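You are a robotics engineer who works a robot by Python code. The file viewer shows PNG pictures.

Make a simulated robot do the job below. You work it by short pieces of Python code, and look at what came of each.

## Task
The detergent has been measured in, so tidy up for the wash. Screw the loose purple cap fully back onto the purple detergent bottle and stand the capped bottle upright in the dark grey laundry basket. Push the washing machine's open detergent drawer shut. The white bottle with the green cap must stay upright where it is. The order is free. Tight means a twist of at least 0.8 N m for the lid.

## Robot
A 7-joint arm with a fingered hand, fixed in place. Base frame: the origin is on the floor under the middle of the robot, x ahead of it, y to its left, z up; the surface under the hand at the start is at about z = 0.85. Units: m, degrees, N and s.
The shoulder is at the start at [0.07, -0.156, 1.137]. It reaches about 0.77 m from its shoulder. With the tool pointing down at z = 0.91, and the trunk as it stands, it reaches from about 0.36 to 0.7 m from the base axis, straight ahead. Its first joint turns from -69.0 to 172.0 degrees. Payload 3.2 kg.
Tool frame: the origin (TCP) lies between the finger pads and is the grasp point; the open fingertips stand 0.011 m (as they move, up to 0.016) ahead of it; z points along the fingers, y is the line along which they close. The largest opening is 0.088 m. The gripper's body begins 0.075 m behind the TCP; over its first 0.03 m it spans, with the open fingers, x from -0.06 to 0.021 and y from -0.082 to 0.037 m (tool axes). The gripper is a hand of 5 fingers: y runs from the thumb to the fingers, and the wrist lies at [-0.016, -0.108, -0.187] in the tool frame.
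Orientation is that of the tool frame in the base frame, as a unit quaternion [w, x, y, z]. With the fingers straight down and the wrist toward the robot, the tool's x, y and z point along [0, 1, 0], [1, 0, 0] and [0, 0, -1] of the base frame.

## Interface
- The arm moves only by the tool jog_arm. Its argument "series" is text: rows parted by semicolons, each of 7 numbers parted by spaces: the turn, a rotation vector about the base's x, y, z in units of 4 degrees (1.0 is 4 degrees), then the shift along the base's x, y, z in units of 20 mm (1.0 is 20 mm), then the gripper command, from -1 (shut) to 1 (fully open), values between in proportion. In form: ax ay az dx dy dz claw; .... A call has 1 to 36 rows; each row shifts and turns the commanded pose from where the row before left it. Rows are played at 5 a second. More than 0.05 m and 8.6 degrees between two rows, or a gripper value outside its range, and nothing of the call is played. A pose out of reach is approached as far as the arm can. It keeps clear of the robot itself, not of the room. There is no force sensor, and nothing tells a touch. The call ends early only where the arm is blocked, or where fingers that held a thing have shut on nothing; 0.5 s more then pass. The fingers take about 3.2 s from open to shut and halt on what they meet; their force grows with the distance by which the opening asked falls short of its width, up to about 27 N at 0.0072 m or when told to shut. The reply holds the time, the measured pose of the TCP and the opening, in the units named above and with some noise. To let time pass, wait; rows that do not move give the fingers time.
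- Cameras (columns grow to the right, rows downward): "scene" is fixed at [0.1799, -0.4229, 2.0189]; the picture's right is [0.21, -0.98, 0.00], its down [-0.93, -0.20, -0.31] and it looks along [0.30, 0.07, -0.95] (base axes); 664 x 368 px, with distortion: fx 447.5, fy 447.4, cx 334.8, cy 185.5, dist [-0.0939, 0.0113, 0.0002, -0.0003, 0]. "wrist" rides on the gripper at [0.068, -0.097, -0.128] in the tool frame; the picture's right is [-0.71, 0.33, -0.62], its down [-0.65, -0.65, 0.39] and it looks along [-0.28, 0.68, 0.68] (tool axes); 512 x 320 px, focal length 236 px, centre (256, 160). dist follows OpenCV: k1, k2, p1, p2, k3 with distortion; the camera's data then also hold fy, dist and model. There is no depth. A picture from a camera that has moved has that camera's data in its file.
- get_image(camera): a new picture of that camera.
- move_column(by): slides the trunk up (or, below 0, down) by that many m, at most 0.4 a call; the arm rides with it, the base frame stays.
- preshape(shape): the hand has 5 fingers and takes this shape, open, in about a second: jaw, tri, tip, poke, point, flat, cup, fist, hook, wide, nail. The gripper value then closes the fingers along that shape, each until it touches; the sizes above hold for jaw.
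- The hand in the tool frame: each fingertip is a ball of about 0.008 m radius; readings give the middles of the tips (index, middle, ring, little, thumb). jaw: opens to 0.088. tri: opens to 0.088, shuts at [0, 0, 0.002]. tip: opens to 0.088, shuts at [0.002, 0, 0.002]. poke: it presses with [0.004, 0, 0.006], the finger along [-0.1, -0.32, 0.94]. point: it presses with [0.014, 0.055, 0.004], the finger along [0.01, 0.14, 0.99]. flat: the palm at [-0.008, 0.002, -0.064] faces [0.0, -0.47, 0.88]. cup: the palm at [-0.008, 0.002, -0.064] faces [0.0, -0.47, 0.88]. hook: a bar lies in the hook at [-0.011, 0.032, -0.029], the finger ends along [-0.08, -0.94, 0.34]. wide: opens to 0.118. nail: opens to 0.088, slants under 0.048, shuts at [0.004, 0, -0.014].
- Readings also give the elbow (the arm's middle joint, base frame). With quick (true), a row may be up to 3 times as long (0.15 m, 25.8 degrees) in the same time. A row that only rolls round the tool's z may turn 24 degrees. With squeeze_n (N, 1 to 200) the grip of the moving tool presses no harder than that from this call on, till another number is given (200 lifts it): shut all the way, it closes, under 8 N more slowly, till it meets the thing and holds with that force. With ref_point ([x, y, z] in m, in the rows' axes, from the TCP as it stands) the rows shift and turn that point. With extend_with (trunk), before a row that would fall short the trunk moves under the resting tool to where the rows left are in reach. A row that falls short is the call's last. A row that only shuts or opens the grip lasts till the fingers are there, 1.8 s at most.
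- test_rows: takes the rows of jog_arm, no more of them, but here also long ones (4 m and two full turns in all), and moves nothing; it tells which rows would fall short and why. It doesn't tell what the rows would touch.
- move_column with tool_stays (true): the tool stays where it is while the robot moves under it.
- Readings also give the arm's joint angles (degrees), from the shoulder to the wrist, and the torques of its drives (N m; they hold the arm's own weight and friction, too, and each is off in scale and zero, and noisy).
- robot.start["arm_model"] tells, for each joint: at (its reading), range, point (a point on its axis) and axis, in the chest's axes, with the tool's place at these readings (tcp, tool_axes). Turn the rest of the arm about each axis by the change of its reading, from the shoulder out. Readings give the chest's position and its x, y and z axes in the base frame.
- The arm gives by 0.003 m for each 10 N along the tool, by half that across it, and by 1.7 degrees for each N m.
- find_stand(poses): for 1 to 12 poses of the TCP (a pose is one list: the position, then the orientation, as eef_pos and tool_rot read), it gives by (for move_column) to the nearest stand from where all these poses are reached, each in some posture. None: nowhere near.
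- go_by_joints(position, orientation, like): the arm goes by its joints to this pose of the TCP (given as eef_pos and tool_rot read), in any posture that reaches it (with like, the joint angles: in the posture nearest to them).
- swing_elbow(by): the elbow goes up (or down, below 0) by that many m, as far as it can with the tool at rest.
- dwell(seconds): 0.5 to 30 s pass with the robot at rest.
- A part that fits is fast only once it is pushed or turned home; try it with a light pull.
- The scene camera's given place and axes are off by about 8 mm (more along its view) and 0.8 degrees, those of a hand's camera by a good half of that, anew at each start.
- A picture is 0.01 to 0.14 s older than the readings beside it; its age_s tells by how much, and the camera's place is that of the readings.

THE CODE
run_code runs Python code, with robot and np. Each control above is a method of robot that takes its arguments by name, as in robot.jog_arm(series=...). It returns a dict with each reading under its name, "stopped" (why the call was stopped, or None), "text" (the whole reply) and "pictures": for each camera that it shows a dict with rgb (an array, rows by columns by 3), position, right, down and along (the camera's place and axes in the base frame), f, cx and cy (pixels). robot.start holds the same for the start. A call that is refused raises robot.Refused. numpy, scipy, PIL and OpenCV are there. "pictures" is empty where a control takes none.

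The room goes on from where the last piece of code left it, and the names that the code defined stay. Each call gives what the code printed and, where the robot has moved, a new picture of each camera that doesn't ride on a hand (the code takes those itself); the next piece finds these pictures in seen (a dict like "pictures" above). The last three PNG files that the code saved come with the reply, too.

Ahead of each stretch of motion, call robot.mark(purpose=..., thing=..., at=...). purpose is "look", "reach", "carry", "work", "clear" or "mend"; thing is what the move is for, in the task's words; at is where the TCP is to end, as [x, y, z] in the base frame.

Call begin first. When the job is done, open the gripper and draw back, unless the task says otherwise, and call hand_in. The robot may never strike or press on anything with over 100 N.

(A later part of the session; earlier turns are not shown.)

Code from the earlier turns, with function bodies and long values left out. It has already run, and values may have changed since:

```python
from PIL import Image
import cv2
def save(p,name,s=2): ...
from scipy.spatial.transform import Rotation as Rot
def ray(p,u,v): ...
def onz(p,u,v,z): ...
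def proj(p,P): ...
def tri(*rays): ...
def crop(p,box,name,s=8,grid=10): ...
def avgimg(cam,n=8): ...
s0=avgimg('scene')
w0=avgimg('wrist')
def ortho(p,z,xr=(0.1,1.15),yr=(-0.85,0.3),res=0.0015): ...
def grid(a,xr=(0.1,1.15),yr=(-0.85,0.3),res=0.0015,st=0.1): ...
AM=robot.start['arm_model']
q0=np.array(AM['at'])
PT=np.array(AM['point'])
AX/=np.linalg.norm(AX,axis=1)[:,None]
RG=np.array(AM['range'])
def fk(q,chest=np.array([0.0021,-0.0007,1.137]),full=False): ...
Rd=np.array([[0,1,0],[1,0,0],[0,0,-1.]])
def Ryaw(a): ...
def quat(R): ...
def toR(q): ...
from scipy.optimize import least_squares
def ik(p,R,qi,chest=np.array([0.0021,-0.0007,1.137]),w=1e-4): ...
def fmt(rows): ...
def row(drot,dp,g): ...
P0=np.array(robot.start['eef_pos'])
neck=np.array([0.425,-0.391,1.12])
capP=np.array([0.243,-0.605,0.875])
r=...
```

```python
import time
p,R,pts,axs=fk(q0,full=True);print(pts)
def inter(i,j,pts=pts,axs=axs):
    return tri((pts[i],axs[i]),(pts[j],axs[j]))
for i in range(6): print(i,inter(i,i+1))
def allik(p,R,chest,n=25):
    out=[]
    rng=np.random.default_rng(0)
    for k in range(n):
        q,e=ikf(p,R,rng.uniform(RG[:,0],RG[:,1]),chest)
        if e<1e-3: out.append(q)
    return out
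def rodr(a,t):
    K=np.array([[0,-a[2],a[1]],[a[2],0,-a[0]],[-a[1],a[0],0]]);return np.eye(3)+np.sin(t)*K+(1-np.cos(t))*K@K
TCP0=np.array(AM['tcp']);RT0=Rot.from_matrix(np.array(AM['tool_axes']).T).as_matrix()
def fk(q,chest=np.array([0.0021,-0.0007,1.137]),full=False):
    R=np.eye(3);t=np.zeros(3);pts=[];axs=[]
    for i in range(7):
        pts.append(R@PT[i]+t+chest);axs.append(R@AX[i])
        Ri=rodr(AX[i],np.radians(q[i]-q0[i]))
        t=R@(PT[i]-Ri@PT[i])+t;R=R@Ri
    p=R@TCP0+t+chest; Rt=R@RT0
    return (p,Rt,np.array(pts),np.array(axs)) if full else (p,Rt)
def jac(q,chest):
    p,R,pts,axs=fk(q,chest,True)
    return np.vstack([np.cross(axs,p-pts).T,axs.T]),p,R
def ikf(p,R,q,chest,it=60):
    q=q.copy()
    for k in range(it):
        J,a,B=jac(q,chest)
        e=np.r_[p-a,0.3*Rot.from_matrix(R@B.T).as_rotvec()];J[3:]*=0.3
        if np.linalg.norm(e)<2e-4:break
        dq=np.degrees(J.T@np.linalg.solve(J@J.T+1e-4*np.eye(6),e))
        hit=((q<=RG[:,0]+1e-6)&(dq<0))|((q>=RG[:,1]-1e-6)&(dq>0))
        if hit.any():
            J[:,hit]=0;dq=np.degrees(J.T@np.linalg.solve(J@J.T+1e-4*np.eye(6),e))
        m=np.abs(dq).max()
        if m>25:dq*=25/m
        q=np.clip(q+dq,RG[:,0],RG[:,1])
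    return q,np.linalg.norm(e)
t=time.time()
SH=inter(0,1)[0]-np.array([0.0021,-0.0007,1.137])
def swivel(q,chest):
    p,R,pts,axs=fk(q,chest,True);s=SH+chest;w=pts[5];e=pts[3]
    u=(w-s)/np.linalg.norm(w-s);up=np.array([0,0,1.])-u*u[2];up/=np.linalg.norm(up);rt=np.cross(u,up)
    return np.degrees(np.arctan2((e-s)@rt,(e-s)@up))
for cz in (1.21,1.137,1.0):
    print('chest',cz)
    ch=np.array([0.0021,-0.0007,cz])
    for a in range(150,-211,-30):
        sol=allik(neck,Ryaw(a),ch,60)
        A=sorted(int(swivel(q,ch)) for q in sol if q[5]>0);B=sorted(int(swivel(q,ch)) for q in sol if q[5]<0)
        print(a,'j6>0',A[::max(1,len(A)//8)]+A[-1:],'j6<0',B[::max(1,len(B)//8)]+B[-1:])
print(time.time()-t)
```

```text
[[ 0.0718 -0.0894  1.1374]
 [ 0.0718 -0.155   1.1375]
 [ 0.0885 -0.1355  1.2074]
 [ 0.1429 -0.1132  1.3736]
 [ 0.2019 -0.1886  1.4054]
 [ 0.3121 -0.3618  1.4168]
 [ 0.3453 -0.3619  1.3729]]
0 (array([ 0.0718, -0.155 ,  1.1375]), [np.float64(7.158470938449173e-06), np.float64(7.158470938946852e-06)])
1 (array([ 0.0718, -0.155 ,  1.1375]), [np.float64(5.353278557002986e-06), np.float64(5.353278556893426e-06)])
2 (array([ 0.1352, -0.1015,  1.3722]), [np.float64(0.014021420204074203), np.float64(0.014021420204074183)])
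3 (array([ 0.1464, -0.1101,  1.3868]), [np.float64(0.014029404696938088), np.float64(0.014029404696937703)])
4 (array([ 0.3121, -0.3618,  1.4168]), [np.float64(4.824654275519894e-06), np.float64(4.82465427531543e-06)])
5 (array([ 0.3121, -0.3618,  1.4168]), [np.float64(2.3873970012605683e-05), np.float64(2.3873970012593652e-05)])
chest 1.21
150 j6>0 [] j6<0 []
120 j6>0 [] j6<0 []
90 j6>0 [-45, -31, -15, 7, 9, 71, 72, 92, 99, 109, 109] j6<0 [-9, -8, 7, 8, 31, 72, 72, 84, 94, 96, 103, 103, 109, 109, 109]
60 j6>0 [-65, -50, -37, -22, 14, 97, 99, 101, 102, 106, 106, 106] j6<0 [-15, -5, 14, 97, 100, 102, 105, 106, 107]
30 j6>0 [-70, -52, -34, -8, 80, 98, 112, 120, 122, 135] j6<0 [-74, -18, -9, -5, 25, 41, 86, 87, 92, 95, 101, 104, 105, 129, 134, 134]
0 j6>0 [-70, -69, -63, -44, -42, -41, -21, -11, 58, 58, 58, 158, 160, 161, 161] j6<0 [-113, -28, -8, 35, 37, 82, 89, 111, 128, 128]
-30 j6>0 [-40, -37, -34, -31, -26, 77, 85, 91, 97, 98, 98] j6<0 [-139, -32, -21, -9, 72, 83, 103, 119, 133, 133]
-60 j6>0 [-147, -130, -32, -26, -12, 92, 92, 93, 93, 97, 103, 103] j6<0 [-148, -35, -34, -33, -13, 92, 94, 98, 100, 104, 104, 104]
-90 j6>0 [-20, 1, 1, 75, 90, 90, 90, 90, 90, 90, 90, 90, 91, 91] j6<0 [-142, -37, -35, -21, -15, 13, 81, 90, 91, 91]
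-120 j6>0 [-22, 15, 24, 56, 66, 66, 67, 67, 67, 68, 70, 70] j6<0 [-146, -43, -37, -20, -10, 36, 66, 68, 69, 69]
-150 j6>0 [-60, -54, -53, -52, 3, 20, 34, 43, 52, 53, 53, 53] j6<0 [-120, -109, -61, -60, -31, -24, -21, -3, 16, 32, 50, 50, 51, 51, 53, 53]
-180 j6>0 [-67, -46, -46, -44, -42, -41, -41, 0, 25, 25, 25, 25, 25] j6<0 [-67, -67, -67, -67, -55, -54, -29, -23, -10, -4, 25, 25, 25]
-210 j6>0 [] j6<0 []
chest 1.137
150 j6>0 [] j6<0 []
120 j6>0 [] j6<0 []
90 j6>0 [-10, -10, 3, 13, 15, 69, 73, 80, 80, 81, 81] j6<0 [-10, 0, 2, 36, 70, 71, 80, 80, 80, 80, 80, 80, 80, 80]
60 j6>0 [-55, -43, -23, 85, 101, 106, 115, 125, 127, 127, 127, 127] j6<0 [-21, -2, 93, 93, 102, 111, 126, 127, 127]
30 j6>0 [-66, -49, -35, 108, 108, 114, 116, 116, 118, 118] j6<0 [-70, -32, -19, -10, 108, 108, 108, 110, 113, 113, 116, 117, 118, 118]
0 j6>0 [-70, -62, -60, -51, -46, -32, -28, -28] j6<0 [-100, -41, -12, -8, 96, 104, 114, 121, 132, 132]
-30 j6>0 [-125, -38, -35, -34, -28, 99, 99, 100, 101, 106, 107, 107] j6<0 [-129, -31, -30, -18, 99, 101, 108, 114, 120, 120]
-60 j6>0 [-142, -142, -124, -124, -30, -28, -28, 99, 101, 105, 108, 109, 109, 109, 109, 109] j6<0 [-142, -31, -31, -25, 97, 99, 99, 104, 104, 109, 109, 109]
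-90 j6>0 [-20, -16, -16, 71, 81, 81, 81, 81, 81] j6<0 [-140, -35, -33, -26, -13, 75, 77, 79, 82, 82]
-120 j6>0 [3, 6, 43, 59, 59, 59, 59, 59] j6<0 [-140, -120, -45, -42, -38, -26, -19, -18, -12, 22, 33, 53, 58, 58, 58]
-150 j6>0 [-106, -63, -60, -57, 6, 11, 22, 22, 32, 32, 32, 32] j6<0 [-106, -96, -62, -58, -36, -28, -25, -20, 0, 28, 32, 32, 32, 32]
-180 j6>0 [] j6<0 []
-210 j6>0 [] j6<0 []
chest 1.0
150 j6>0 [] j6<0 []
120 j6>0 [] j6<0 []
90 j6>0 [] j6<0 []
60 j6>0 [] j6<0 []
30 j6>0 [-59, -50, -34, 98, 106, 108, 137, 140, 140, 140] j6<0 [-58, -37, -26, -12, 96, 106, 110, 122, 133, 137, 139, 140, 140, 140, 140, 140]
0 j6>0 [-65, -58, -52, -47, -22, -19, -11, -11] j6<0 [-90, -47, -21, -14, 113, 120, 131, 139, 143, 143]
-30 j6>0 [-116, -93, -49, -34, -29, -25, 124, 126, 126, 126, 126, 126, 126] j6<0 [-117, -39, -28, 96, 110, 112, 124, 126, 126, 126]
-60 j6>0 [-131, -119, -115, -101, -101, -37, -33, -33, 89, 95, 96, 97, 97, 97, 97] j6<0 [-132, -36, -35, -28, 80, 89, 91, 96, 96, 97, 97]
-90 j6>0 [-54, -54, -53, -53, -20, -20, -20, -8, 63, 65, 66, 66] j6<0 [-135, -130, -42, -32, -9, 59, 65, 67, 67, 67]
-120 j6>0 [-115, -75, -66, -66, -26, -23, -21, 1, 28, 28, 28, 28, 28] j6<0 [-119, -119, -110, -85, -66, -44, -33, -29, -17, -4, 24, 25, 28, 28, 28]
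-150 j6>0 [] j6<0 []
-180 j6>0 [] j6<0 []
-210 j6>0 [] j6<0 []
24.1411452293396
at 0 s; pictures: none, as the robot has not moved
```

```python
def test_path(wps,P=None,R=None,g=1):
    P=P0 if P is None else P; R=Rd if R is None else R
    rows=[]
    for (p,Rn) in wps:
        rows.append(row(np.degrees(Rot.from_matrix(Rn@R.T).as_rotvec()),np.array(p)-P,g));P=np.array(p);R=Rn
    return robot.test_rows(series=fmt(rows))['text'].split('\n')[0]
for dz in (0,0.07):
  D=np.array([0,0,-dz])
  for ac in (0,-60):
    for a0 in (80,50):
        w=[(np.array([capP[0],capP[1],1.15])+D,Ryaw(ac)),(capP+D,Ryaw(ac)),(np.array([capP[0]+.03,capP[1]+.03,1.16])+D,Ryaw(ac/2)),(neck+[0,0,0.04]+D,Ryaw(a0)),(neck+D,Ryaw(a0))]
        w+=[(neck+D,Ryaw(a0-10*k)) for k in range(1,27)]
        print(dz,ac,a0,test_path(w)[:330])
```

```text
0 0 80 would fall short: row 16, 18, 19, 20, 21, 22, 23, 24, 25, 26, 27, 28, 29, 30, 31 (row 16: the arm would meet the robot's body; short by 0.0 m and 5.0 degrees; the last pose is in reach with the trunk moved by 0.05 m; with extend_with the robot looks for a place from which the rows are in reach)
0 0 50 would fall short: row 15, 16, 17, 18, 19, 20, 21, 22, 23, 24, 25, 26, 27, 28, 29, 30, 31 (row 15: the arm would meet the robot's body; short by 0.001 m and 7.0 degrees; no clear posture reaches the last pose from here; it does with the tool turned by [-15.0, -26.0, 0.0] degrees about the base axes; with extend_with the robot loo
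0 -60 80 would fall short: row 16, 18, 19, 20, 21, 22, 23, 24, 25, 26, 27, 28, 29, 30, 31 (row 16: the arm would meet the robot's body; short by 0.0 m and 4.0 degrees; the last pose is in reach with the trunk moved by 0.05 m; with extend_with the robot looks for a place from which the rows are in reach)
0 -60 50 would fall short: row 13, 15, 16, 17, 18, 19, 20, 21, 22, 23, 24, 25, 26, 27, 28, 29, 30, 31 (row 13: the arm would meet the robot's body; short by 0.0 m and 4.0 degrees; no clear posture reaches the last pose from here; it does with the tool turned by [-15.0, -26.0, 0.0] degrees about the base axes; with extend_with the robot l
0.07 0 80 would fall short: row 17, 19, 20, 21, 22, 23, 24, 25, 26, 27, 28, 29, 30, 31 (row 17: the arm would meet the robot's body; short by 0.0 m and 5.0 degrees; another posture of the arm reaches the last pose; with extend_with the robot looks for a place from which the rows are in reach)
0.07 0 50 would fall short: row 14, 16, 17, 18, 19, 20, 21, 22, 23, 24, 25, 26, 27, 28, 29, 30, 31 (row 14: the arm would meet the robot's body; short by 0.0 m and 4.0 degrees; the last pose is in reach with the trunk moved by 0.05 m; with extend_with the robot looks for a place from which the rows are in reach)
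0.07 -60 80 would fall short: row 17, 19, 20, 21, 22, 23, 24, 25, 26, 27, 28, 29, 30, 31 (row 17: the arm would meet the robot's body; short by 0.001 m and 5.0 degrees; another posture of the arm reaches the last pose; with extend_with the robot looks for a place from which the rows are in reach)
0.07 -60 50 would fall short: row 14, 16, 17, 18, 19, 20, 21, 22, 23, 24, 25, 26, 27, 28, 29, 30, 31 (row 14: the arm would meet the robot's body; short by 0.0 m and 5.0 degrees; the last pose is in reach with the trunk moved by 0.05 m; with extend_with the robot looks for a place from which the rows are in reach)
at 0 s; pictures: scene
```

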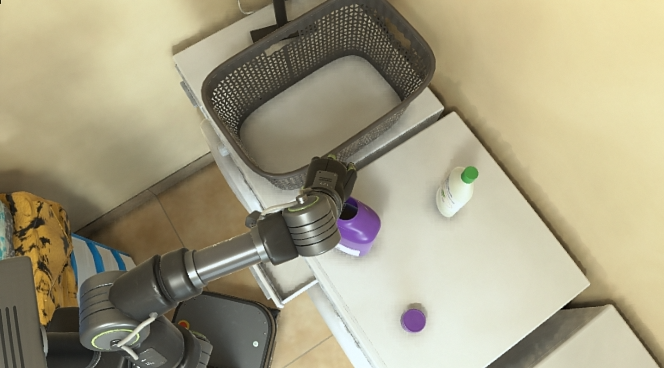

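```python
import matplotlib; matplotlib.use('Agg')
```

```text
Traceback (most recent call last):
  File "code9", line 2, in <module>
    import matplotlib; matplotlib.use('Agg')
    ^^^^^^^^^^^^^^^^^
ModuleNotFoundError: No module named 'matplotlib'
at 0 s; pictures: none, as the robot has not moved
```

```python
def ik_sw(p,R,sw,q,chest,it=30):
    q=q.copy()
    for k in range(it):
        J,a,B=jac(q,chest)
        s=swivel(q,chest)
        e=np.r_[p-a,0.3*Rot.from_matrix(R@B.T).as_rotvec(),0.2*np.radians((sw-s+180)%360-180)];J[3:]*=0.3
        if np.linalg.norm(e)<3e-4:break
        g=np.zeros(7)
        for i in range(4):
            d=np.zeros(7);d[i]=0.01;g[i]=((swivel(q+d,chest)-s+180)%360-180)/0.01
        J=np.vstack([J,0.2*g])
        dq=np.degrees(J.T@np.linalg.solve(J@J.T+1e-6*np.eye(7),e));m=np.abs(dq).max()
        if m>20:dq*=20/m
        q+=dq
    return q,np.linalg.norm(e)
wrap=lambda x:(x+180)%360-180
ch0=np.array([0.0021,-0.0007,1.137])
print('swivel now',swivel(q0,ch0))
for cz in (1.21,):
    ch=np.array([0.0021,-0.0007,cz])
    qs=q0.copy()
    for sw in (-40,-20,0,20,40,60,80,100):
        qs,e=ik_sw(neck,Ryaw(0),sw,qs,ch)
        print('sw',sw)
        res={}
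        for rng_ in (range(0,91,10),range(0,-181,-10)):
            q=qs.copy()
            for a in rng_:
                q,e=ik_sw(neck,Ryaw(a),sw,q,ch);res[a]=(q.copy(),e)
        for a in range(90,-181,-30):
            q,e=res[a];m=np.minimum(q-RG[:,0],RG[:,1]-q)
            print('  ',a,np.round(q).astype(int),'OK' if m.min()>0 and e<1e-3 else 'x')
```

```text
swivel now -26.06872246442746
sw -40
   90 [ 125   17  -60   56 -121  113   34] OK
   60 [ 131    9  -64   76 -111  100   50] OK
   30 [ 137    0  -67   95 -103   84   66] OK
   0 [142 -11 -65 110 -98  65  87] OK
   -30 [ 148  -21  -58  118 -103   43  118] OK
   -60 [ 151  -26  -49  118 -137   30  179] x
   -90 [ 148  -24  -44  108 -172   43  238] x
   -120 [ 140  -18  -44   92 -178   67  270] x
   -150 [ 130   -9  -47   72 -174   90  293] x
   -180 [ 122    4  -50   52 -165  110  317] x
sw -20
   90 [ 133   23  -46   56 -137  106   39] OK
   60 [ 143   17  -52   76 -127   90   55] OK
   30 [ 151    8  -55   95 -119   71   71] OK
   0 [ 158   -2  -54  110 -114   51   91] OK
   -30 [ 163  -10  -46  118 -124   29  129] OK
   -60 [ 164  -12  -36  118 -178   24  211] x
   -90 [ 159  -11  -30  108 -200   45  259] x
   -120 [ 149   -6  -30   91 -199   68  283] x
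   -150 [ 138    1  -31   72 -191   91  303] x
   -180 [ 128   11  -33   52 -181  109  325] x
sw 0
   90 [ 140   31  -32   56 -153  102   46] OK
   60 [ 153   26  -41   76 -144   82   63] OK
   30 [ 164   18  -46   95 -138   61   80] OK
   0 [ 171    9  -45  110 -136   38  103] x
   -30 [ 175    4  -38  118 -166   19  160] x
   -60 [ 174    3  -28  118 -221   29  243] x
   -90 [ 166    5  -20  108 -225   53  276] x
   -120 [ 155    8  -17   91 -218   75  295] x
   -150 [ 143   13  -17   72 -208   94  313] x
   -180 [ 132   19  -17   52 -196  111  333] x
sw 20
   90 [ 146   40  -17   56 -170   99   55] x
   60 [ 163   37  -31   76 -163   77   73] OK
   30 [ 175   29  -39   95 -160   54   94] x
   0 [ 183   22  -39  110 -168   31  126] x
   -30 [ 186   19  -32  118 -219   23  203] x
   -60 [ 182   20  -21  118 -246   42  259] x
   -90 [ 171   22  -11  108 -244   65  286] x
   -120 [ 158   23   -5   91 -235   84  305] x
   -150 [ 146   26   -2   72 -224  100  322] x
   -180 [ 134   29    0   52 -211  114  341] x
sw 40
   90 [ 148   50   -2   56 -187   99   63] x
   60 [ 170   49  -21   76 -182   76   85] x
   30 [ 187   42  -33   95 -185   52  110] x
   0 [ 195   36  -36  110 -206   33  154] x
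   -30 [ 196   35  -29  118 -248   36  222] x
   -60 [ 189   37  -17  118 -263   57  265] x
   -90 [ 174   39   -3  108 -259   78  291] x
   -120 [ 158   39    8   91 -250   95  311] x
   -150 [ 144   38   14   72 -239  109  329] x
   -180 [ 132   38   19   52 -227  119  348] x
sw 60
   90 [ 146   60   17   56 -204  101   71] x
   60 [ 177   61  -12   76 -201   78   96] x
   30 [ 200   56  -31   95 -209   56  126] x
   0 [ 210   51  -36  110 -234   43  173] x
   -30 [ 209   51  -30  118 -265   51  228] x
   -60 [ 195   55  -14  118 -275   72  265] x
   -90 [ 173   57    8  108 -273   93  292] x
   -120 [ 152   54   25   91 -265  108  313] x
   -150 [ 137   50   35   72 -254  118  333] x
   -180 [ 126   47   41   52 -242  125  354] x
sw 80
   90 [ 133   69   46   56 -220  105   79] x
   60 [ 181   75    0   76 -220   84  106] x
   30 [ 219   69  -36   95 -230   65  138] x
   0 [ 231   64  -45  110 -253   56  182] x
   -30 [ 229   66  -39  118 -277   66  227] x
   -60 [ 206   73  -15  118 -288   88  262] x
   -90 [ 159   73   30  108 -287  107  289] x
   -120 [ 132   66   55   91 -280  121  313] x
   -150 [ 120   58   64   72 -270  129  335] x
   -180 [ 114   52   67   52 -258  133  357] x
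sw 100
   90 [ 104   73   90   56 -236  112   85] x
   60 [ 142   87   53   76 -237   92  113] x
   30 [ 269   80  -72   95 -247   76  145] x
   0 [ 275   74  -77  110 -268   71  184] x
   -30 [ 280   77  -81  118 -289   81  224] x
   -60 [ 311   86 -112  118 -301  102  256] x
   -90 [ 443   80 -246  108 -304  121  282] x
   -120 [ 452   69 -255   91 -299  133  307] x
   -150 [ 455   60 -259   72 -289  140  333] x
   -180 [ 458   54 -262   52 -276  141  358] x
at 0 s; pictures: none, as the robot has not moved
```

```python
from scipy.spatial.transform import Slerp
CP=P0.copy();CR=Rd.copy();CG=1.0   # commanded pose
LOG=[];PICS=[dict(w=w0,s=s0,r=robot.start)]
def bez(pts,t):
    pts=[np.array(p,float) for p in pts]
    while len(pts)>1: pts=[a*(1-t)+b*t for a,b in zip(pts,pts[1:])]
    return pts[0]
def ease(n,k=0.25):
    t=(np.arange(n)+.5)/n;v=np.minimum(1,np.minimum(t,1-t)/k)**0.8;return np.cumsum(v)/v.sum()
def curve(ctrl,R1=None,n=12,g=None,P=None,R0=None,g0=None):
    P=CP if P is None else P;R0=CR if R0 is None else R0;R1=R0 if R1 is None else R1;g0=CG if g0 is None else g0;g=g0 if g is None else g
    T=np.linspace(0,1,200);D=np.array([bez([P]+list(ctrl),t) for t in T]);L=np.r_[0,np.cumsum(np.linalg.norm(np.diff(D,axis=0),axis=1))]+T*1e-6
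    rv=Rot.from_matrix(R1@R0.T).as_rotvec()
    return [(bez([P]+list(ctrl),np.interp(s*L[-1],L,T)),Rot.from_rotvec(rv*s).as_matrix()@R0,g) for s in ease(n)]
def torows(W,P=None,R=None):
    P=CP if P is None else P;R=CR if R is None else R;rows=[]
    for p,Rn,g in W:
        rows.append(row(np.degrees(Rot.from_matrix(Rn@R.T).as_rotvec()),p-P,g));P=p;R=Rn
    return rows
def test(W): return robot.test_rows(series=fmt(torows(W)))['text'].split('\n')[0]
def yawof(R): return np.degrees(np.arctan2(R[1,1],R[0,1]))
def show(r):
    Rm=toR(r['tool_rot'])
    print('stopped',r['stopped'],'t',r['time_s'],'pos',r['eef_pos'],'dpos mm',np.round((np.array(r['eef_pos'])-CP)*1000,1),'drot',np.round(np.degrees(Rot.from_matrix(Rm@CR.T).as_rotvec()),2),'yaw %.1f'%yawof(Rm),'open',r['opening'])
    print('  q',r['joint angles'],'tau',r['joint torques'],'chest',r['chest position'],'elbow',r['elbow']);print('  tips',r['fingertips'])
def go(W,**kw):
    global CP,CR,CG,last
    r=robot.jog_arm(series=fmt(torows(W)),**kw)
    CP,CR,CG=W[-1][0].copy(),W[-1][1].copy(),W[-1][2]
    last=r;LOG.append((CP.copy(),CR.copy(),r));show(r)
    if r['stopped'] or 'short' in r['text']: print(r['text'])
    return r
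def snap(n=6):
    d=dict(w=avgimg('wrist',n),s=avgimg('scene',n),r=last);PICS.append(d);return d
W=curve([[0.26,-0.58,1.21],[0.243,-0.607,0.965]],n=16)
print(test(W))
def camat(P,R):
    p=dict(w0);R0=toR(robot.start['tool_rot']);M=R@R0.T
    p['position']=P+M@(w0['position']-P0)
    for k in('right','down','along'):p[k]=M@w0[k]
    return p
for p,R,g in W: print(p,proj(camat(p,R),[[0.425,-0.391,1.104],[0.243,-0.607,0.88]]).round().ravel())
```

```text
every row is in reach
[ 0.4151 -0.3543  1.2272] [215. 243. 194. 450.]
[ 0.4058 -0.3679  1.2258] [211. 229. 191. 439.]
[ 0.3919 -0.3882  1.2228] [204. 208. 186. 422.]
[ 0.3738 -0.4145  1.217 ] [197. 182. 180. 401.]
[ 0.354  -0.4433  1.2079] [190. 152. 175. 379.]
[ 0.3349 -0.4713  1.1955] [184. 121. 170. 357.]
[ 0.3166 -0.498   1.1794] [180.  89. 167. 337.]
[ 0.2997 -0.5227  1.1592] [178.  54. 165. 318.]
[ 0.2846 -0.5449  1.1351] [178.  16. 165. 300.]
[ 0.2717 -0.5639  1.1072] [182. -26. 167. 283.]
[ 0.2612 -0.5794  1.0764] [188. -73. 171. 267.]
[ 0.2532 -0.5915  1.0433] [ 199. -130.  177.  253.]
[ 0.2479 -0.5994  1.0123] [ 214. -191.  185.  241.]
[ 0.245  -0.6039  0.988 ] [ 229. -248.  193.  233.]
[ 0.2435 -0.6062  0.9718] [ 242. -292.  199.  227.]
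[ 0.243 -0.607  0.965] [ 248. -312.  202.  225.]
at 0 s; pictures: scene
```

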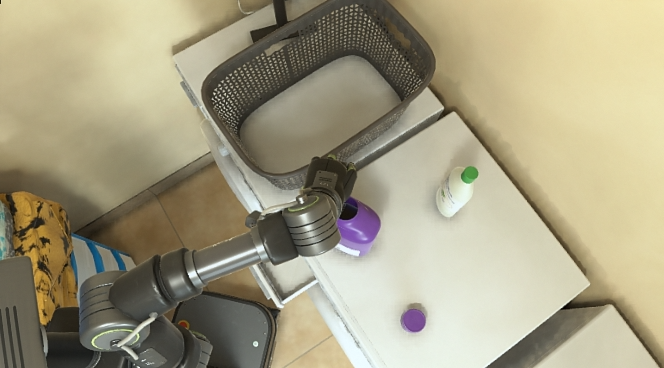

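```python
robot.mark(purpose='reach',thing='purple cap',at=[0.243,-0.603,0.875])
W=curve([[0.33,-0.48,1.215],[0.292,-0.54,1.16]],n=9)
r=go(W)
d=snap();save(d['w'],'w.png',3);crop(d['s'],(220,150,450,368),'a.png',5)
```

```text
stopped None t 3.0 pos [0.2922, -0.5391, 1.1616] dpos mm [0.2 0.9 1.6] drot [ 0.08  0.08 -0.08] yaw -0.1 open 0.0879
  q [154.3, 15.7, -88.1, 77.8, -117.7, 86.7, 87.6] tau [6.1, -4.96, -3.38, -4.2, 0.71, 0.22, 0.07] chest [0.0004, -0.0031, 1.1357] elbow [0.1696, -0.2508, 1.3443]
  tips [[0.0097, 0.0505, -0.0009], [-0.0103, 0.0518, 0.004], [-0.0288, 0.0513, -0.0007], [-0.0464, 0.0463, -0.0196], [0.0004, -0.0534, 0.0019]]
at 3 s; pictures: scene, w.png, a.png
```

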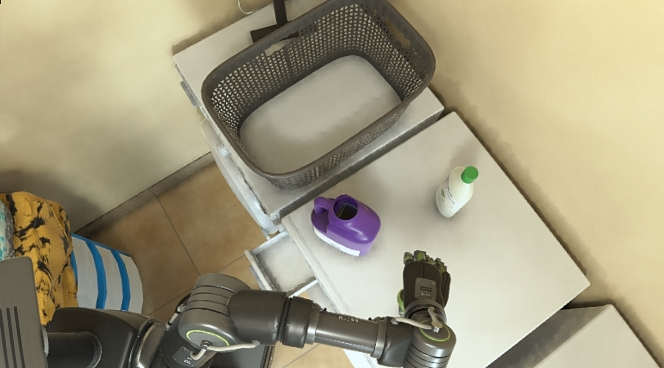

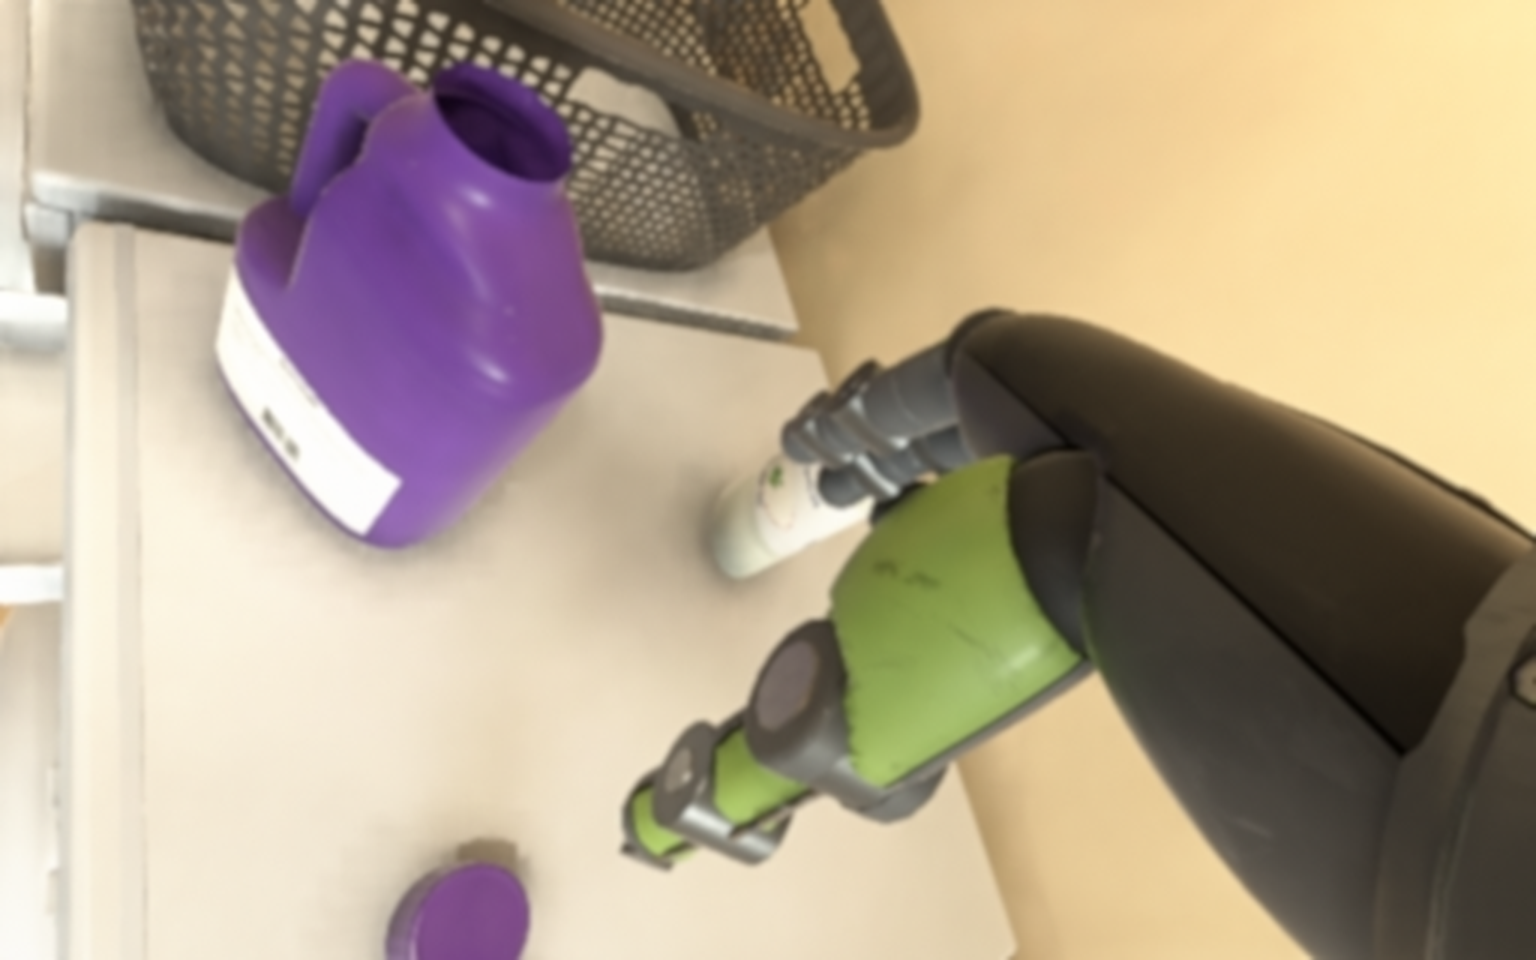

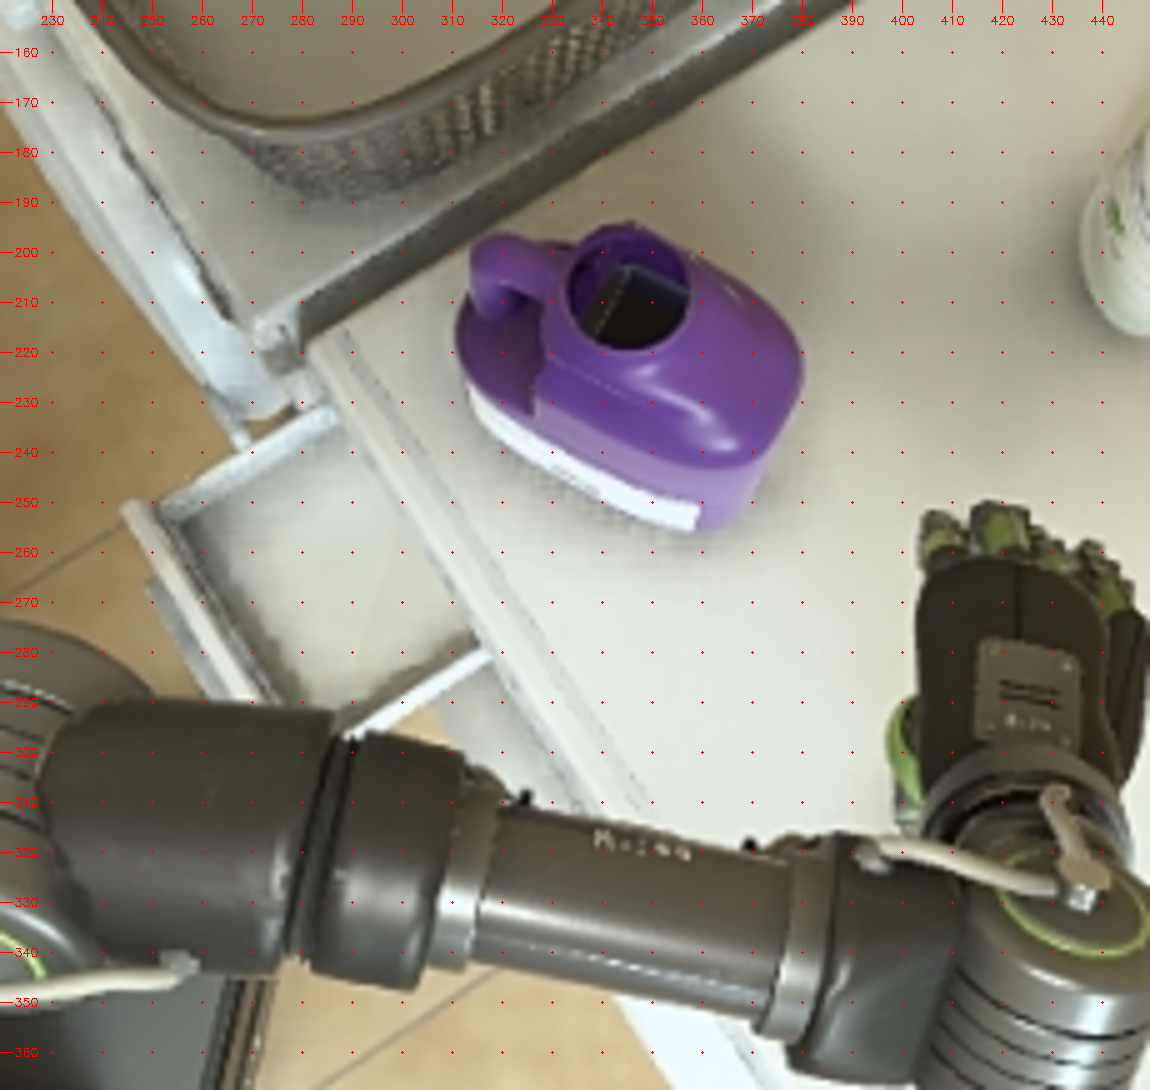

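```python
w1=PICS[1]['w'];s1=PICS[1]['s']
crop(w1,(125,5,215,85),'a.png',12,5)
crop(w1,(115,265,195,320),'b.png',12,5)
print(tri(ray(s1,345.3,207.3),ray(w0,217,250),ray(w1,167,40.5)))
print(tri(ray(w0,217,250),ray(w1,167,40.5)))
print(tri(ray(s0,414,320),ray(w1,156,309)))
```

```text
(array([ 0.4251, -0.3906,  1.1023]), [np.float64(0.002728028581004946), np.float64(0.0018518496764630462), np.float64(0.0028669228062955664)])
(array([ 0.4222, -0.3902,  1.1041]), [np.float64(0.001584084030405423), np.float64(0.0015840840304053986)])
(array([ 0.2431, -0.6159,  0.8411]), [np.float64(0.001721843357349306), np.float64(0.0017218433573493895)])
at 3 s; pictures: a.png, b.png
```

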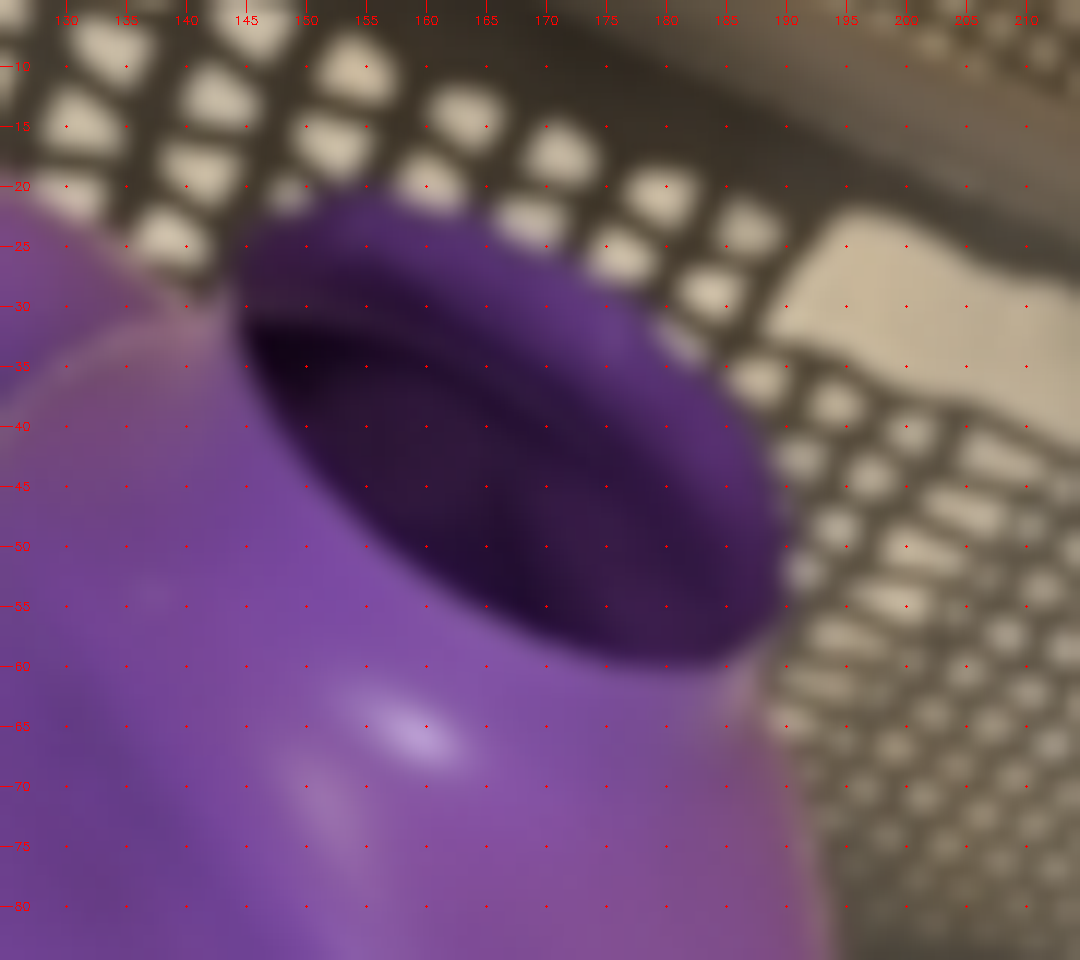

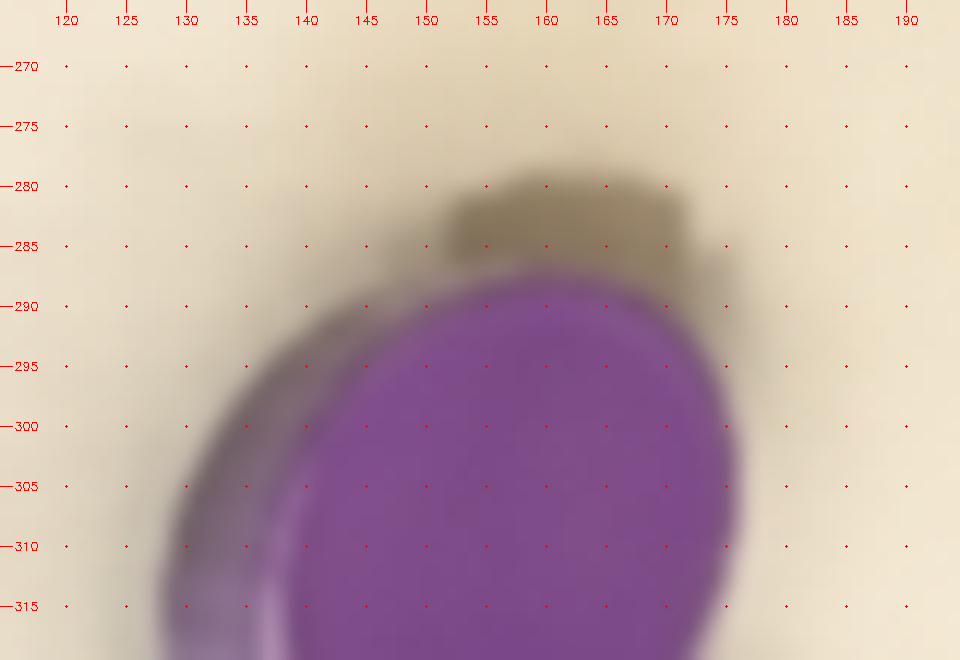

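```python
print(onz(w1,156,309,0.88),onz(s0,414,320,0.88))
W=curve([[0.243,-0.60,1.08],[0.239,-0.604,0.935]],n=9)
r=go(W)
d=snap();w2=d['w'];save(d['w'],'w.png',3)
```

```text
[ 0.2372 -0.6038  0.88  ] [ 0.2426 -0.609   0.88  ]
stopped None t 5.3 pos [0.2365, -0.6044, 0.9355] dpos mm [-2.5 -0.4  0.5] drot [ 0.24 -0.08  0.16] yaw 0.2 open 0.0879
  q [148.9, 45.2, -79.6, 77.4, -112.0, 69.0, 62.9] tau [4.21, -7.22, -2.83, -3.13, 0.68, 0.44, 0.03] chest [0.0001, -0.0029, 1.1369] elbow [0.154, -0.3494, 1.2701]
  tips [[0.0097, 0.0505, -0.0009], [-0.0103, 0.0518, 0.004], [-0.0288, 0.0513, -0.0007], [-0.0464, 0.0463, -0.0196], [0.0004, -0.0534, 0.0019]]
at 5 s; pictures: scene, w.png
```

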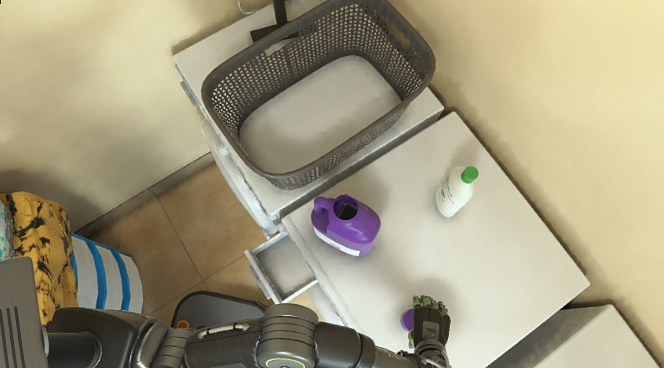

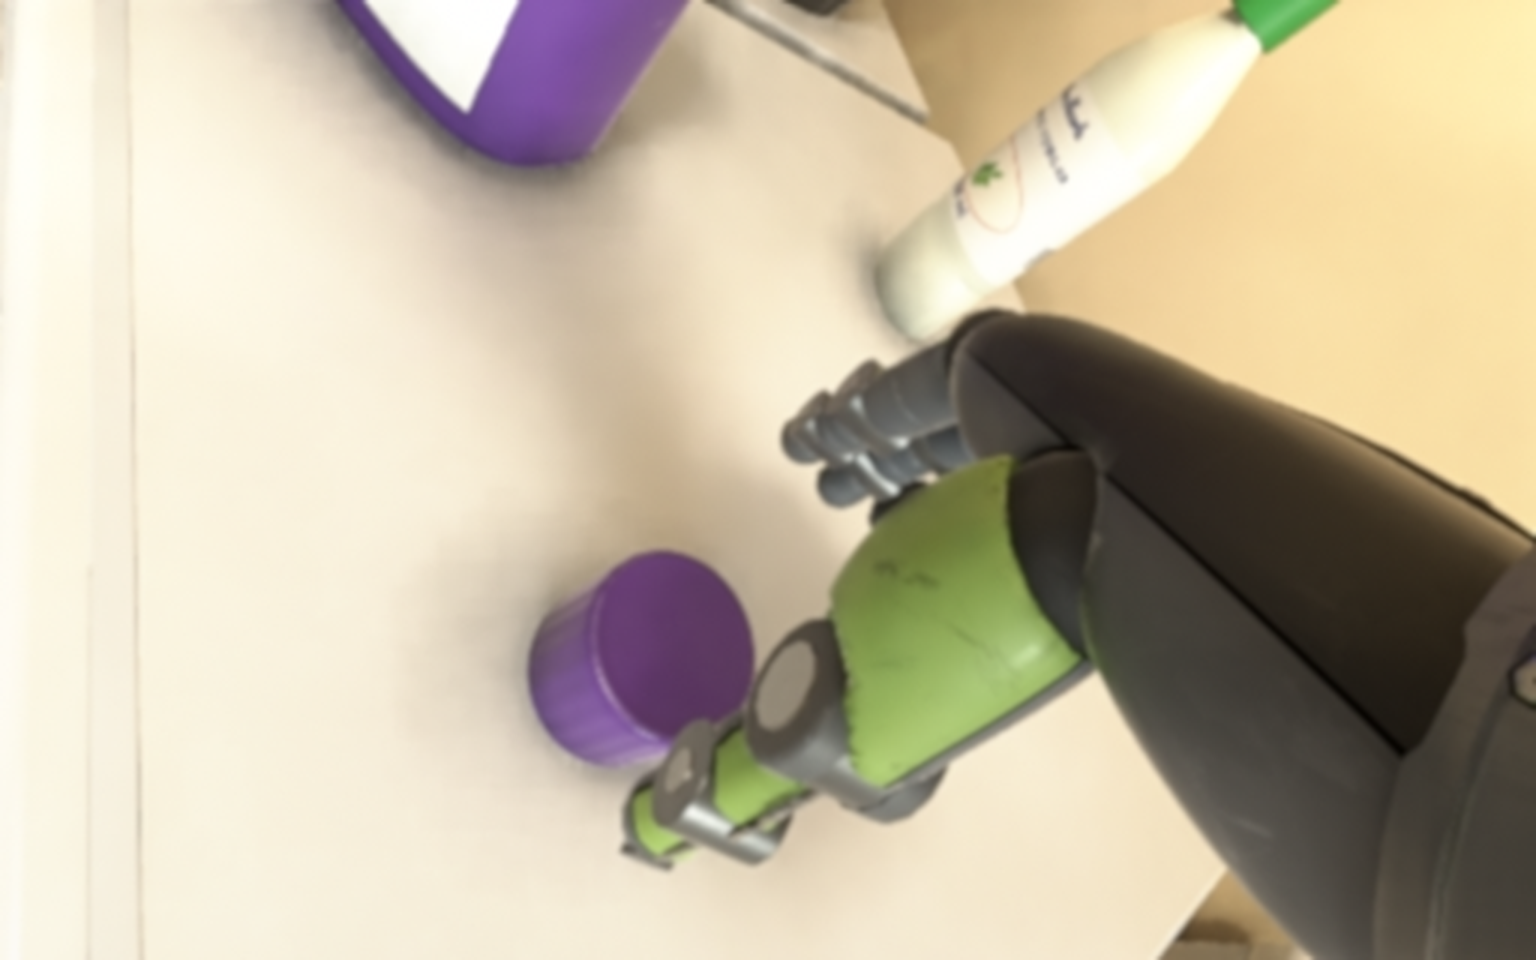

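```python
def tipsw(r): return np.array(r['fingertips'])@toR(r['tool_rot']).T+np.array(r['eef_pos'])
print(proj(w2,tipsw(last)),proj(w1,tipsw(PICS[1]['r'])))
for d in PICS:
    r=d['r'];R=toR(r['tool_rot']);w=d['w']
    print(R.T@(w['position']-r['eef_pos']),R.T@w['right'],R.T@w['down'],R.T@w['along'])
crop(w2,(165,115,315,300),'a.png',7,5)
crop(w2,(100,0,460,130),'b.png',5,10)
```

```text
[[270.1566 148.4845]
 [282.3531 164.6415]
 [299.6949 176.2178]
 [328.5248 185.7145]
 [225.7343 273.5247]] [[271.3569 147.0988]
 [283.4477 163.3388]
 [300.7259 174.9246]
 [329.531  184.2876]
 [227.5064 270.4399]]
[ 0.0675 -0.0978 -0.1276] [-0.7074  0.3326 -0.6237] [-0.6504 -0.6516  0.3902] [-0.2766  0.6817  0.6773]
[ 0.068  -0.0995 -0.1255] [-0.707   0.3316 -0.6246] [-0.6506 -0.6513  0.3906] [-0.2773  0.6824  0.6762]
[ 0.0686 -0.0971 -0.1265] [-0.7078  0.3308 -0.6241] [-0.6482 -0.6554  0.3877] [-0.2809  0.679   0.6784]
at 5 s; pictures: a.png, b.png
```

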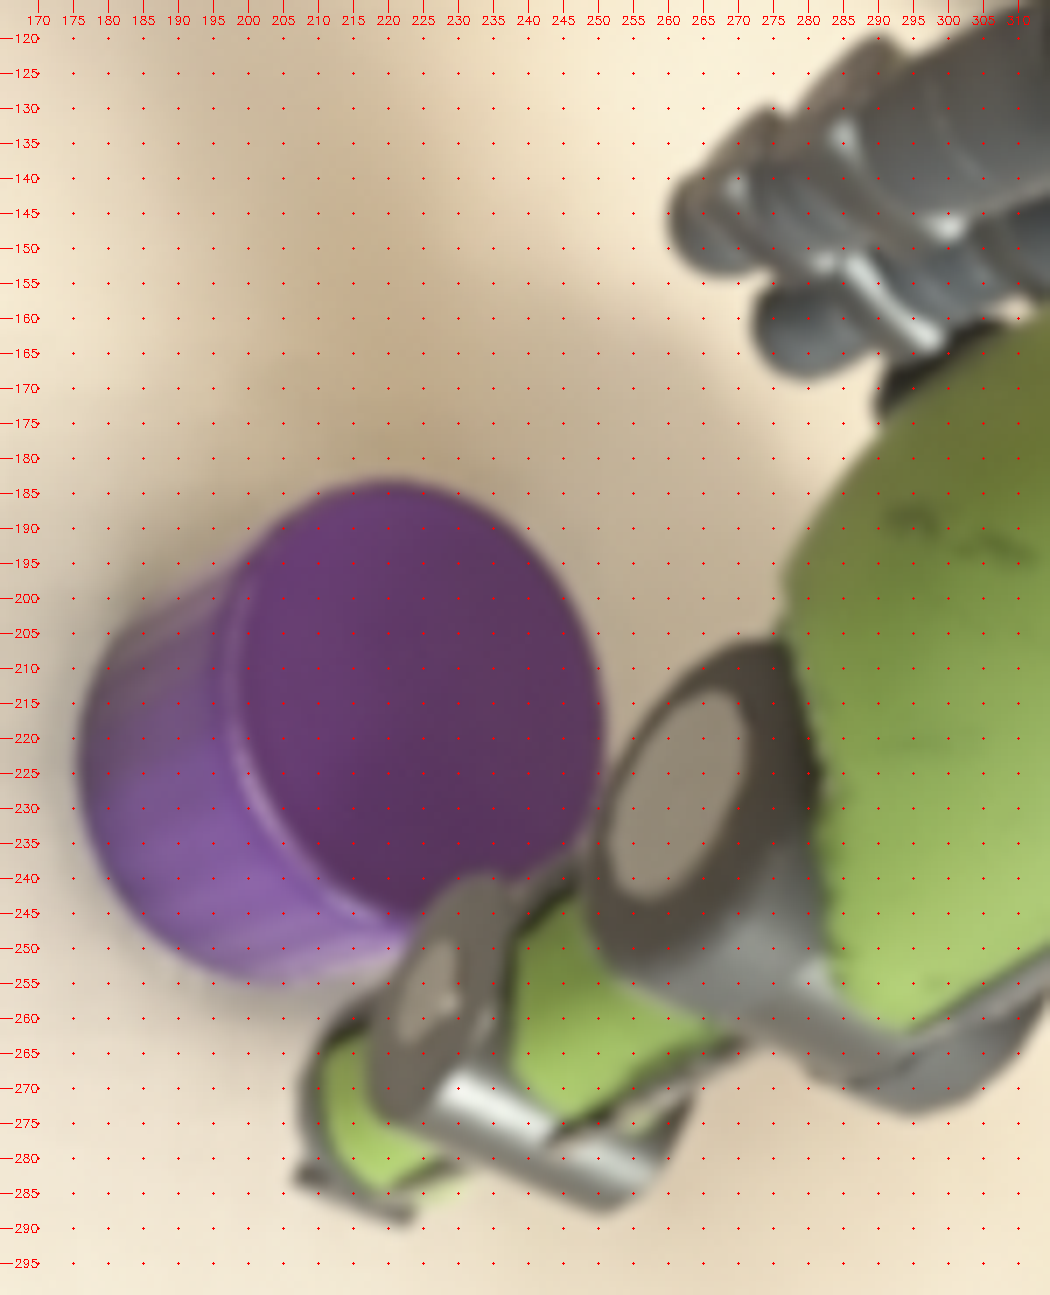

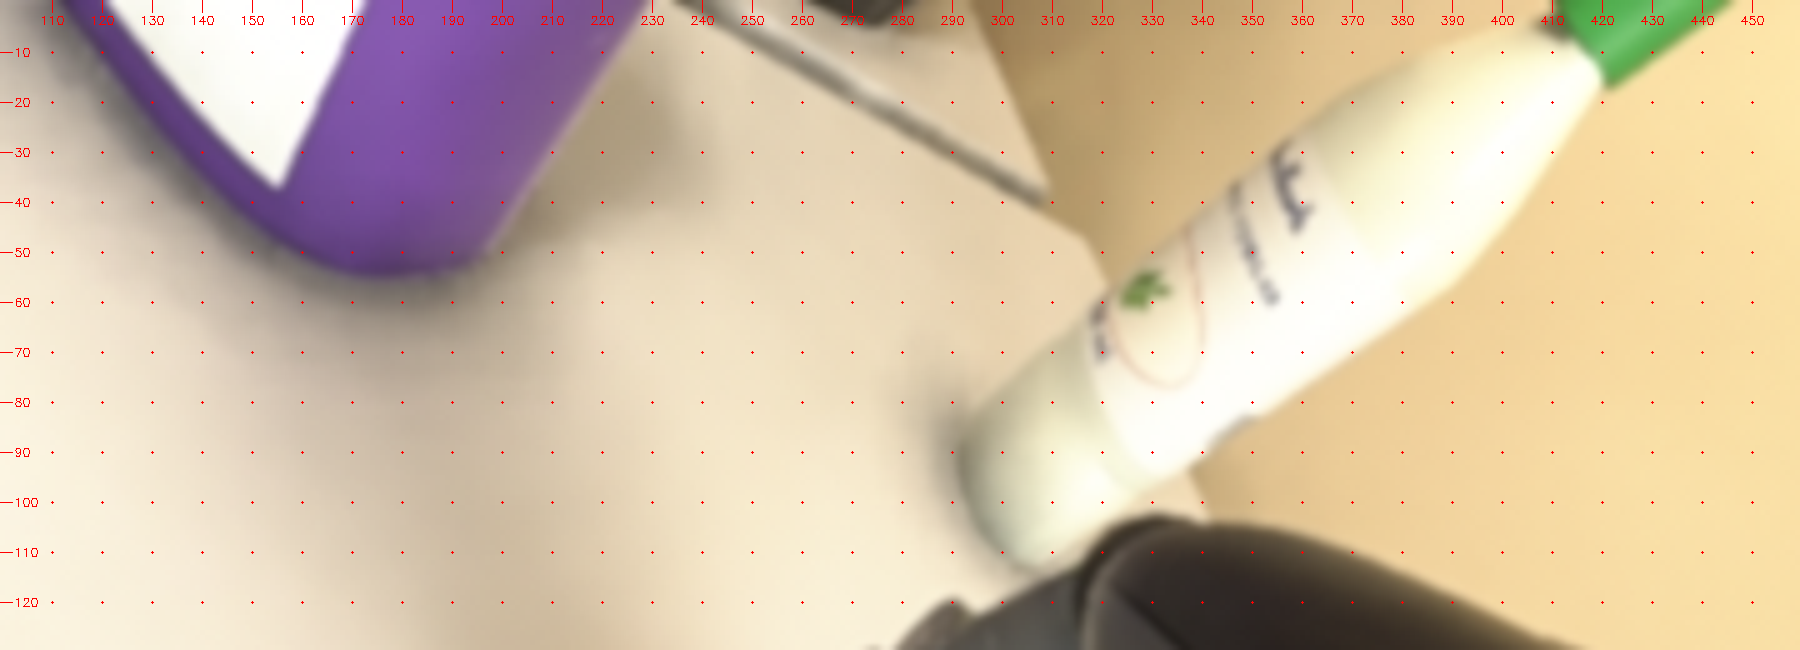

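```python
ps=[robot.get_image(camera='wrist')['pictures']['wrist'] for i in range(30)]
print(np.std([p['position'] for p in ps],0),np.degrees(np.std([p['along'] for p in ps],0)))
for k in ['position','right','down','along']: w2[k]=np.mean([q[k] for q in ps],0)
def camR(p): return Rot.from_matrix(np.c_[p['right'],p['down'],p['along']]).as_matrix()
CT=np.array([0.068,-0.097,-0.128]); CRt=Rot.from_matrix(np.mean([toR(d['r']['tool_rot']).T@camR(d['w']) for d in PICS],0)).as_matrix()
def toolpose(p):
    R=camR(p)@CRt.T; return p['position']-R@CT,R
print(toolpose(w2))
def adj(p,c):
    q=dict(p);R=camR(p);q['position']=p['position']+R@c[:3];R=R@Rot.from_rotvec(c[3:6]).as_matrix()
    q['right'],q['down'],q['along']=R.T;return q
wt=dict(w2);wt['position']=CT;wt['right'],wt['down'],wt['along']=CRt.T
CAM=dict(s=s0,w0=w0,w1=w1,w2=w2,wt=wt)
PTS=dict(lab_b=dict(w1=(121,178),w2=(155.5,37.7),s=(358.5,255.5)),lab_t=dict(w1=(133.3,160.3),s=(359.5,251.3)),
 wmbl=dict(s=(454,110.7),w1=(271.5,116),w2=(317,47.5)),drbr=dict(s=(443.5,107.5),w0=(281,181),w1=(265.7,109.5),w2=(309.5,38)),
 leaf=dict(s=(442.7,193),w1=(258.3,158.2),w2=(328,57.5)),wmfl=dict(s=(281,218.3),w0=(63,215),w1=(26,74)))
KNOWN=[([0.0097,0.0505,-0.0009],(267.7,146.5)),([-0.0103,0.0518,0.004],(279.7,161.3))]
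CIRC=dict(neck=dict(w1=[(144.5,32),(148.5,40),(155,48),(162,53.7),(170,58),(180,60.3),(186,59),(190,52),(188.5,43),(184,36),(176,29),(166,23),(155,20),(147,22),(144,27)],
                    w0=[(197.7,245),(200,235),(206,229),(214,226.7),(223,229),(231,236.5),(199,256),(203,265)],
                    s=[(332.8,207),(357.7,208),(345,219.8),(345,194.8),(336.3,216),(354,216.3)]),
 captop=dict(w2=[(205,188.7),(212,184.5),(221,183),(231,185.7),(240,192.5),(247,203),(251,217),(250,229),(197,215),(199,226),(204,236),(211,243.5),(197.5,203)],
             w1=[(150,290),(161,287),(170,291),(175,299),(176,307),(174.3,315),(137,310),(141,299)],
             s=[(414,308.6),(425.4,320),(414.5,331.5),(402.6,320)]),
 capbot=dict(w2=[(182,204),(177.5,212),(175.6,223),(177.5,235),(183,245),(191,252),(200,255)],w1=[(128,315),(129.3,305),(133.5,297.5)]))
def ba(verbose=True):
    pn=list(PTS);x0=[np.zeros(12)]
    for n in pn:x0.append(tri(*[ray(CAM[c],*uv) for c,uv in PTS[n].items()])[0])
    x0.append([0.424,-0.391,1.103,0.026, 0.24,-0.607,0.88,0.03,0.85])
    wn=[c for c in CAM if c not in('s','wt')];x0.append(np.zeros(6*len(wn)))
    x0=np.concatenate(x0);i0=12+3*len(pn)
    th=np.linspace(0,2*np.pi,181);U=np.c_[np.cos(th),np.sin(th),0*th]
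    def f(x):
        C={c:adj(p,x[6:12] if c=='s' else x[:6]) for c,p in CAM.items()}
        r=[x[:3]/0.003,x[3:6]/np.radians(0.35),x[6:9]/[0.006,0.006,0.012],x[9:12]/np.radians(0.6)]
        for j,c in enumerate(wn):
            e=x[i0+9+6*j:i0+15+6*j];C[c]=adj(C[c],e);r+=[e[:3]/0.0004,e[3:]/np.radians(0.06)]
        for j,n in enumerate(pn):
            for c,uv in PTS[n].items(): r.append((proj(C[c],x[12+3*j:15+3*j])[0]-uv-(0 if c=='s' else .5))/0.7)
        for P,uv in KNOWN:r.append((proj(C['wt'],P)[0]-uv-.5)/1.0)
        y=x[i0:i0+9]
        for n,(cen,rad) in dict(neck=(y[:3],y[3]),captop=(y[4:7],y[7]),capbot=(np.r_[y[4:6],y[8]],y[7])).items():
            for c,uvs in CIRC[n].items():
                r.append(cdist(proj(C[c],cen+rad*U),np.array(uvs)+(0 if c=='s' else .5))/0.6)
        return np.concatenate(r)
    R=least_squares(f,x0,x_scale=0.001,loss='soft_l1');x=R.x
    sd=np.sqrt(np.diag(np.linalg.inv(R.jac.T@R.jac)))
    if verbose:
        print('rms',np.sqrt(np.mean(R.fun**2)),'max',np.abs(R.fun).max())
        print('wrist',x[:3],np.degrees(x[3:6]),sd[:3]);print('scene',x[6:9],np.degrees(x[9:12]))
        for j,n in enumerate(pn):print(n,x[12+3*j:15+3*j])
        print('neck',x[i0:i0+4],sd[i0:i0+4]);print('cap',x[i0+4:i0+9],sd[i0+4:i0+9])
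    return x[:6],x[6:12],x[i0:i0+9]
def cdist(poly,uv):
    a=poly[:-1];b=poly[1:];m=(a+b)/2
    k=np.argmin(((uv[:,None]-m[None])**2).sum(2),1);t=b[k]-a[k];t/=np.linalg.norm(t,axis=1)[:,None]
    d=uv-a[k];return t[:,0]*d[:,1]-t[:,1]*d[:,0]
cw,cs,Y=ba()
```

```text
[0. 0. 0.] [0. 0. 0.]
(array([ 0.2359, -0.6042,  0.9339]), array([[ 0.0001,  1.    , -0.0005],
       [ 1.    , -0.0001,  0.0033],
       [ 0.0033, -0.0005, -1.    ]]))
rms 0.6689306868925695 max 2.904428658118519
wrist [-0.0021  0.0025 -0.0004] [-0.0522  0.7243  0.1728] [0.0013 0.0011 0.0029]
scene [-0.0039 -0.0019  0.012 ] [-0.4177  0.4469  0.8354]
lab_b [ 0.3673 -0.446   0.8688]
lab_t [ 0.3651 -0.4455  0.9479]
wmbl [ 0.8353 -0.6415  0.8521]
drbr [ 0.8381 -0.6109  0.8522]
leaf [ 0.5513 -0.6235  0.9403]
wmfl [ 0.4267 -0.226   0.843 ]
neck [ 0.4229 -0.3941  1.1032  0.0255] [0.0024 0.0013 0.0021 0.0002]
cap [ 0.2357 -0.6061  0.8907  0.0276  0.8505] [0.0026 0.0015 0.0029 0.0003 0.0033]
at 5 s; pictures: none, as the robot has not moved
```

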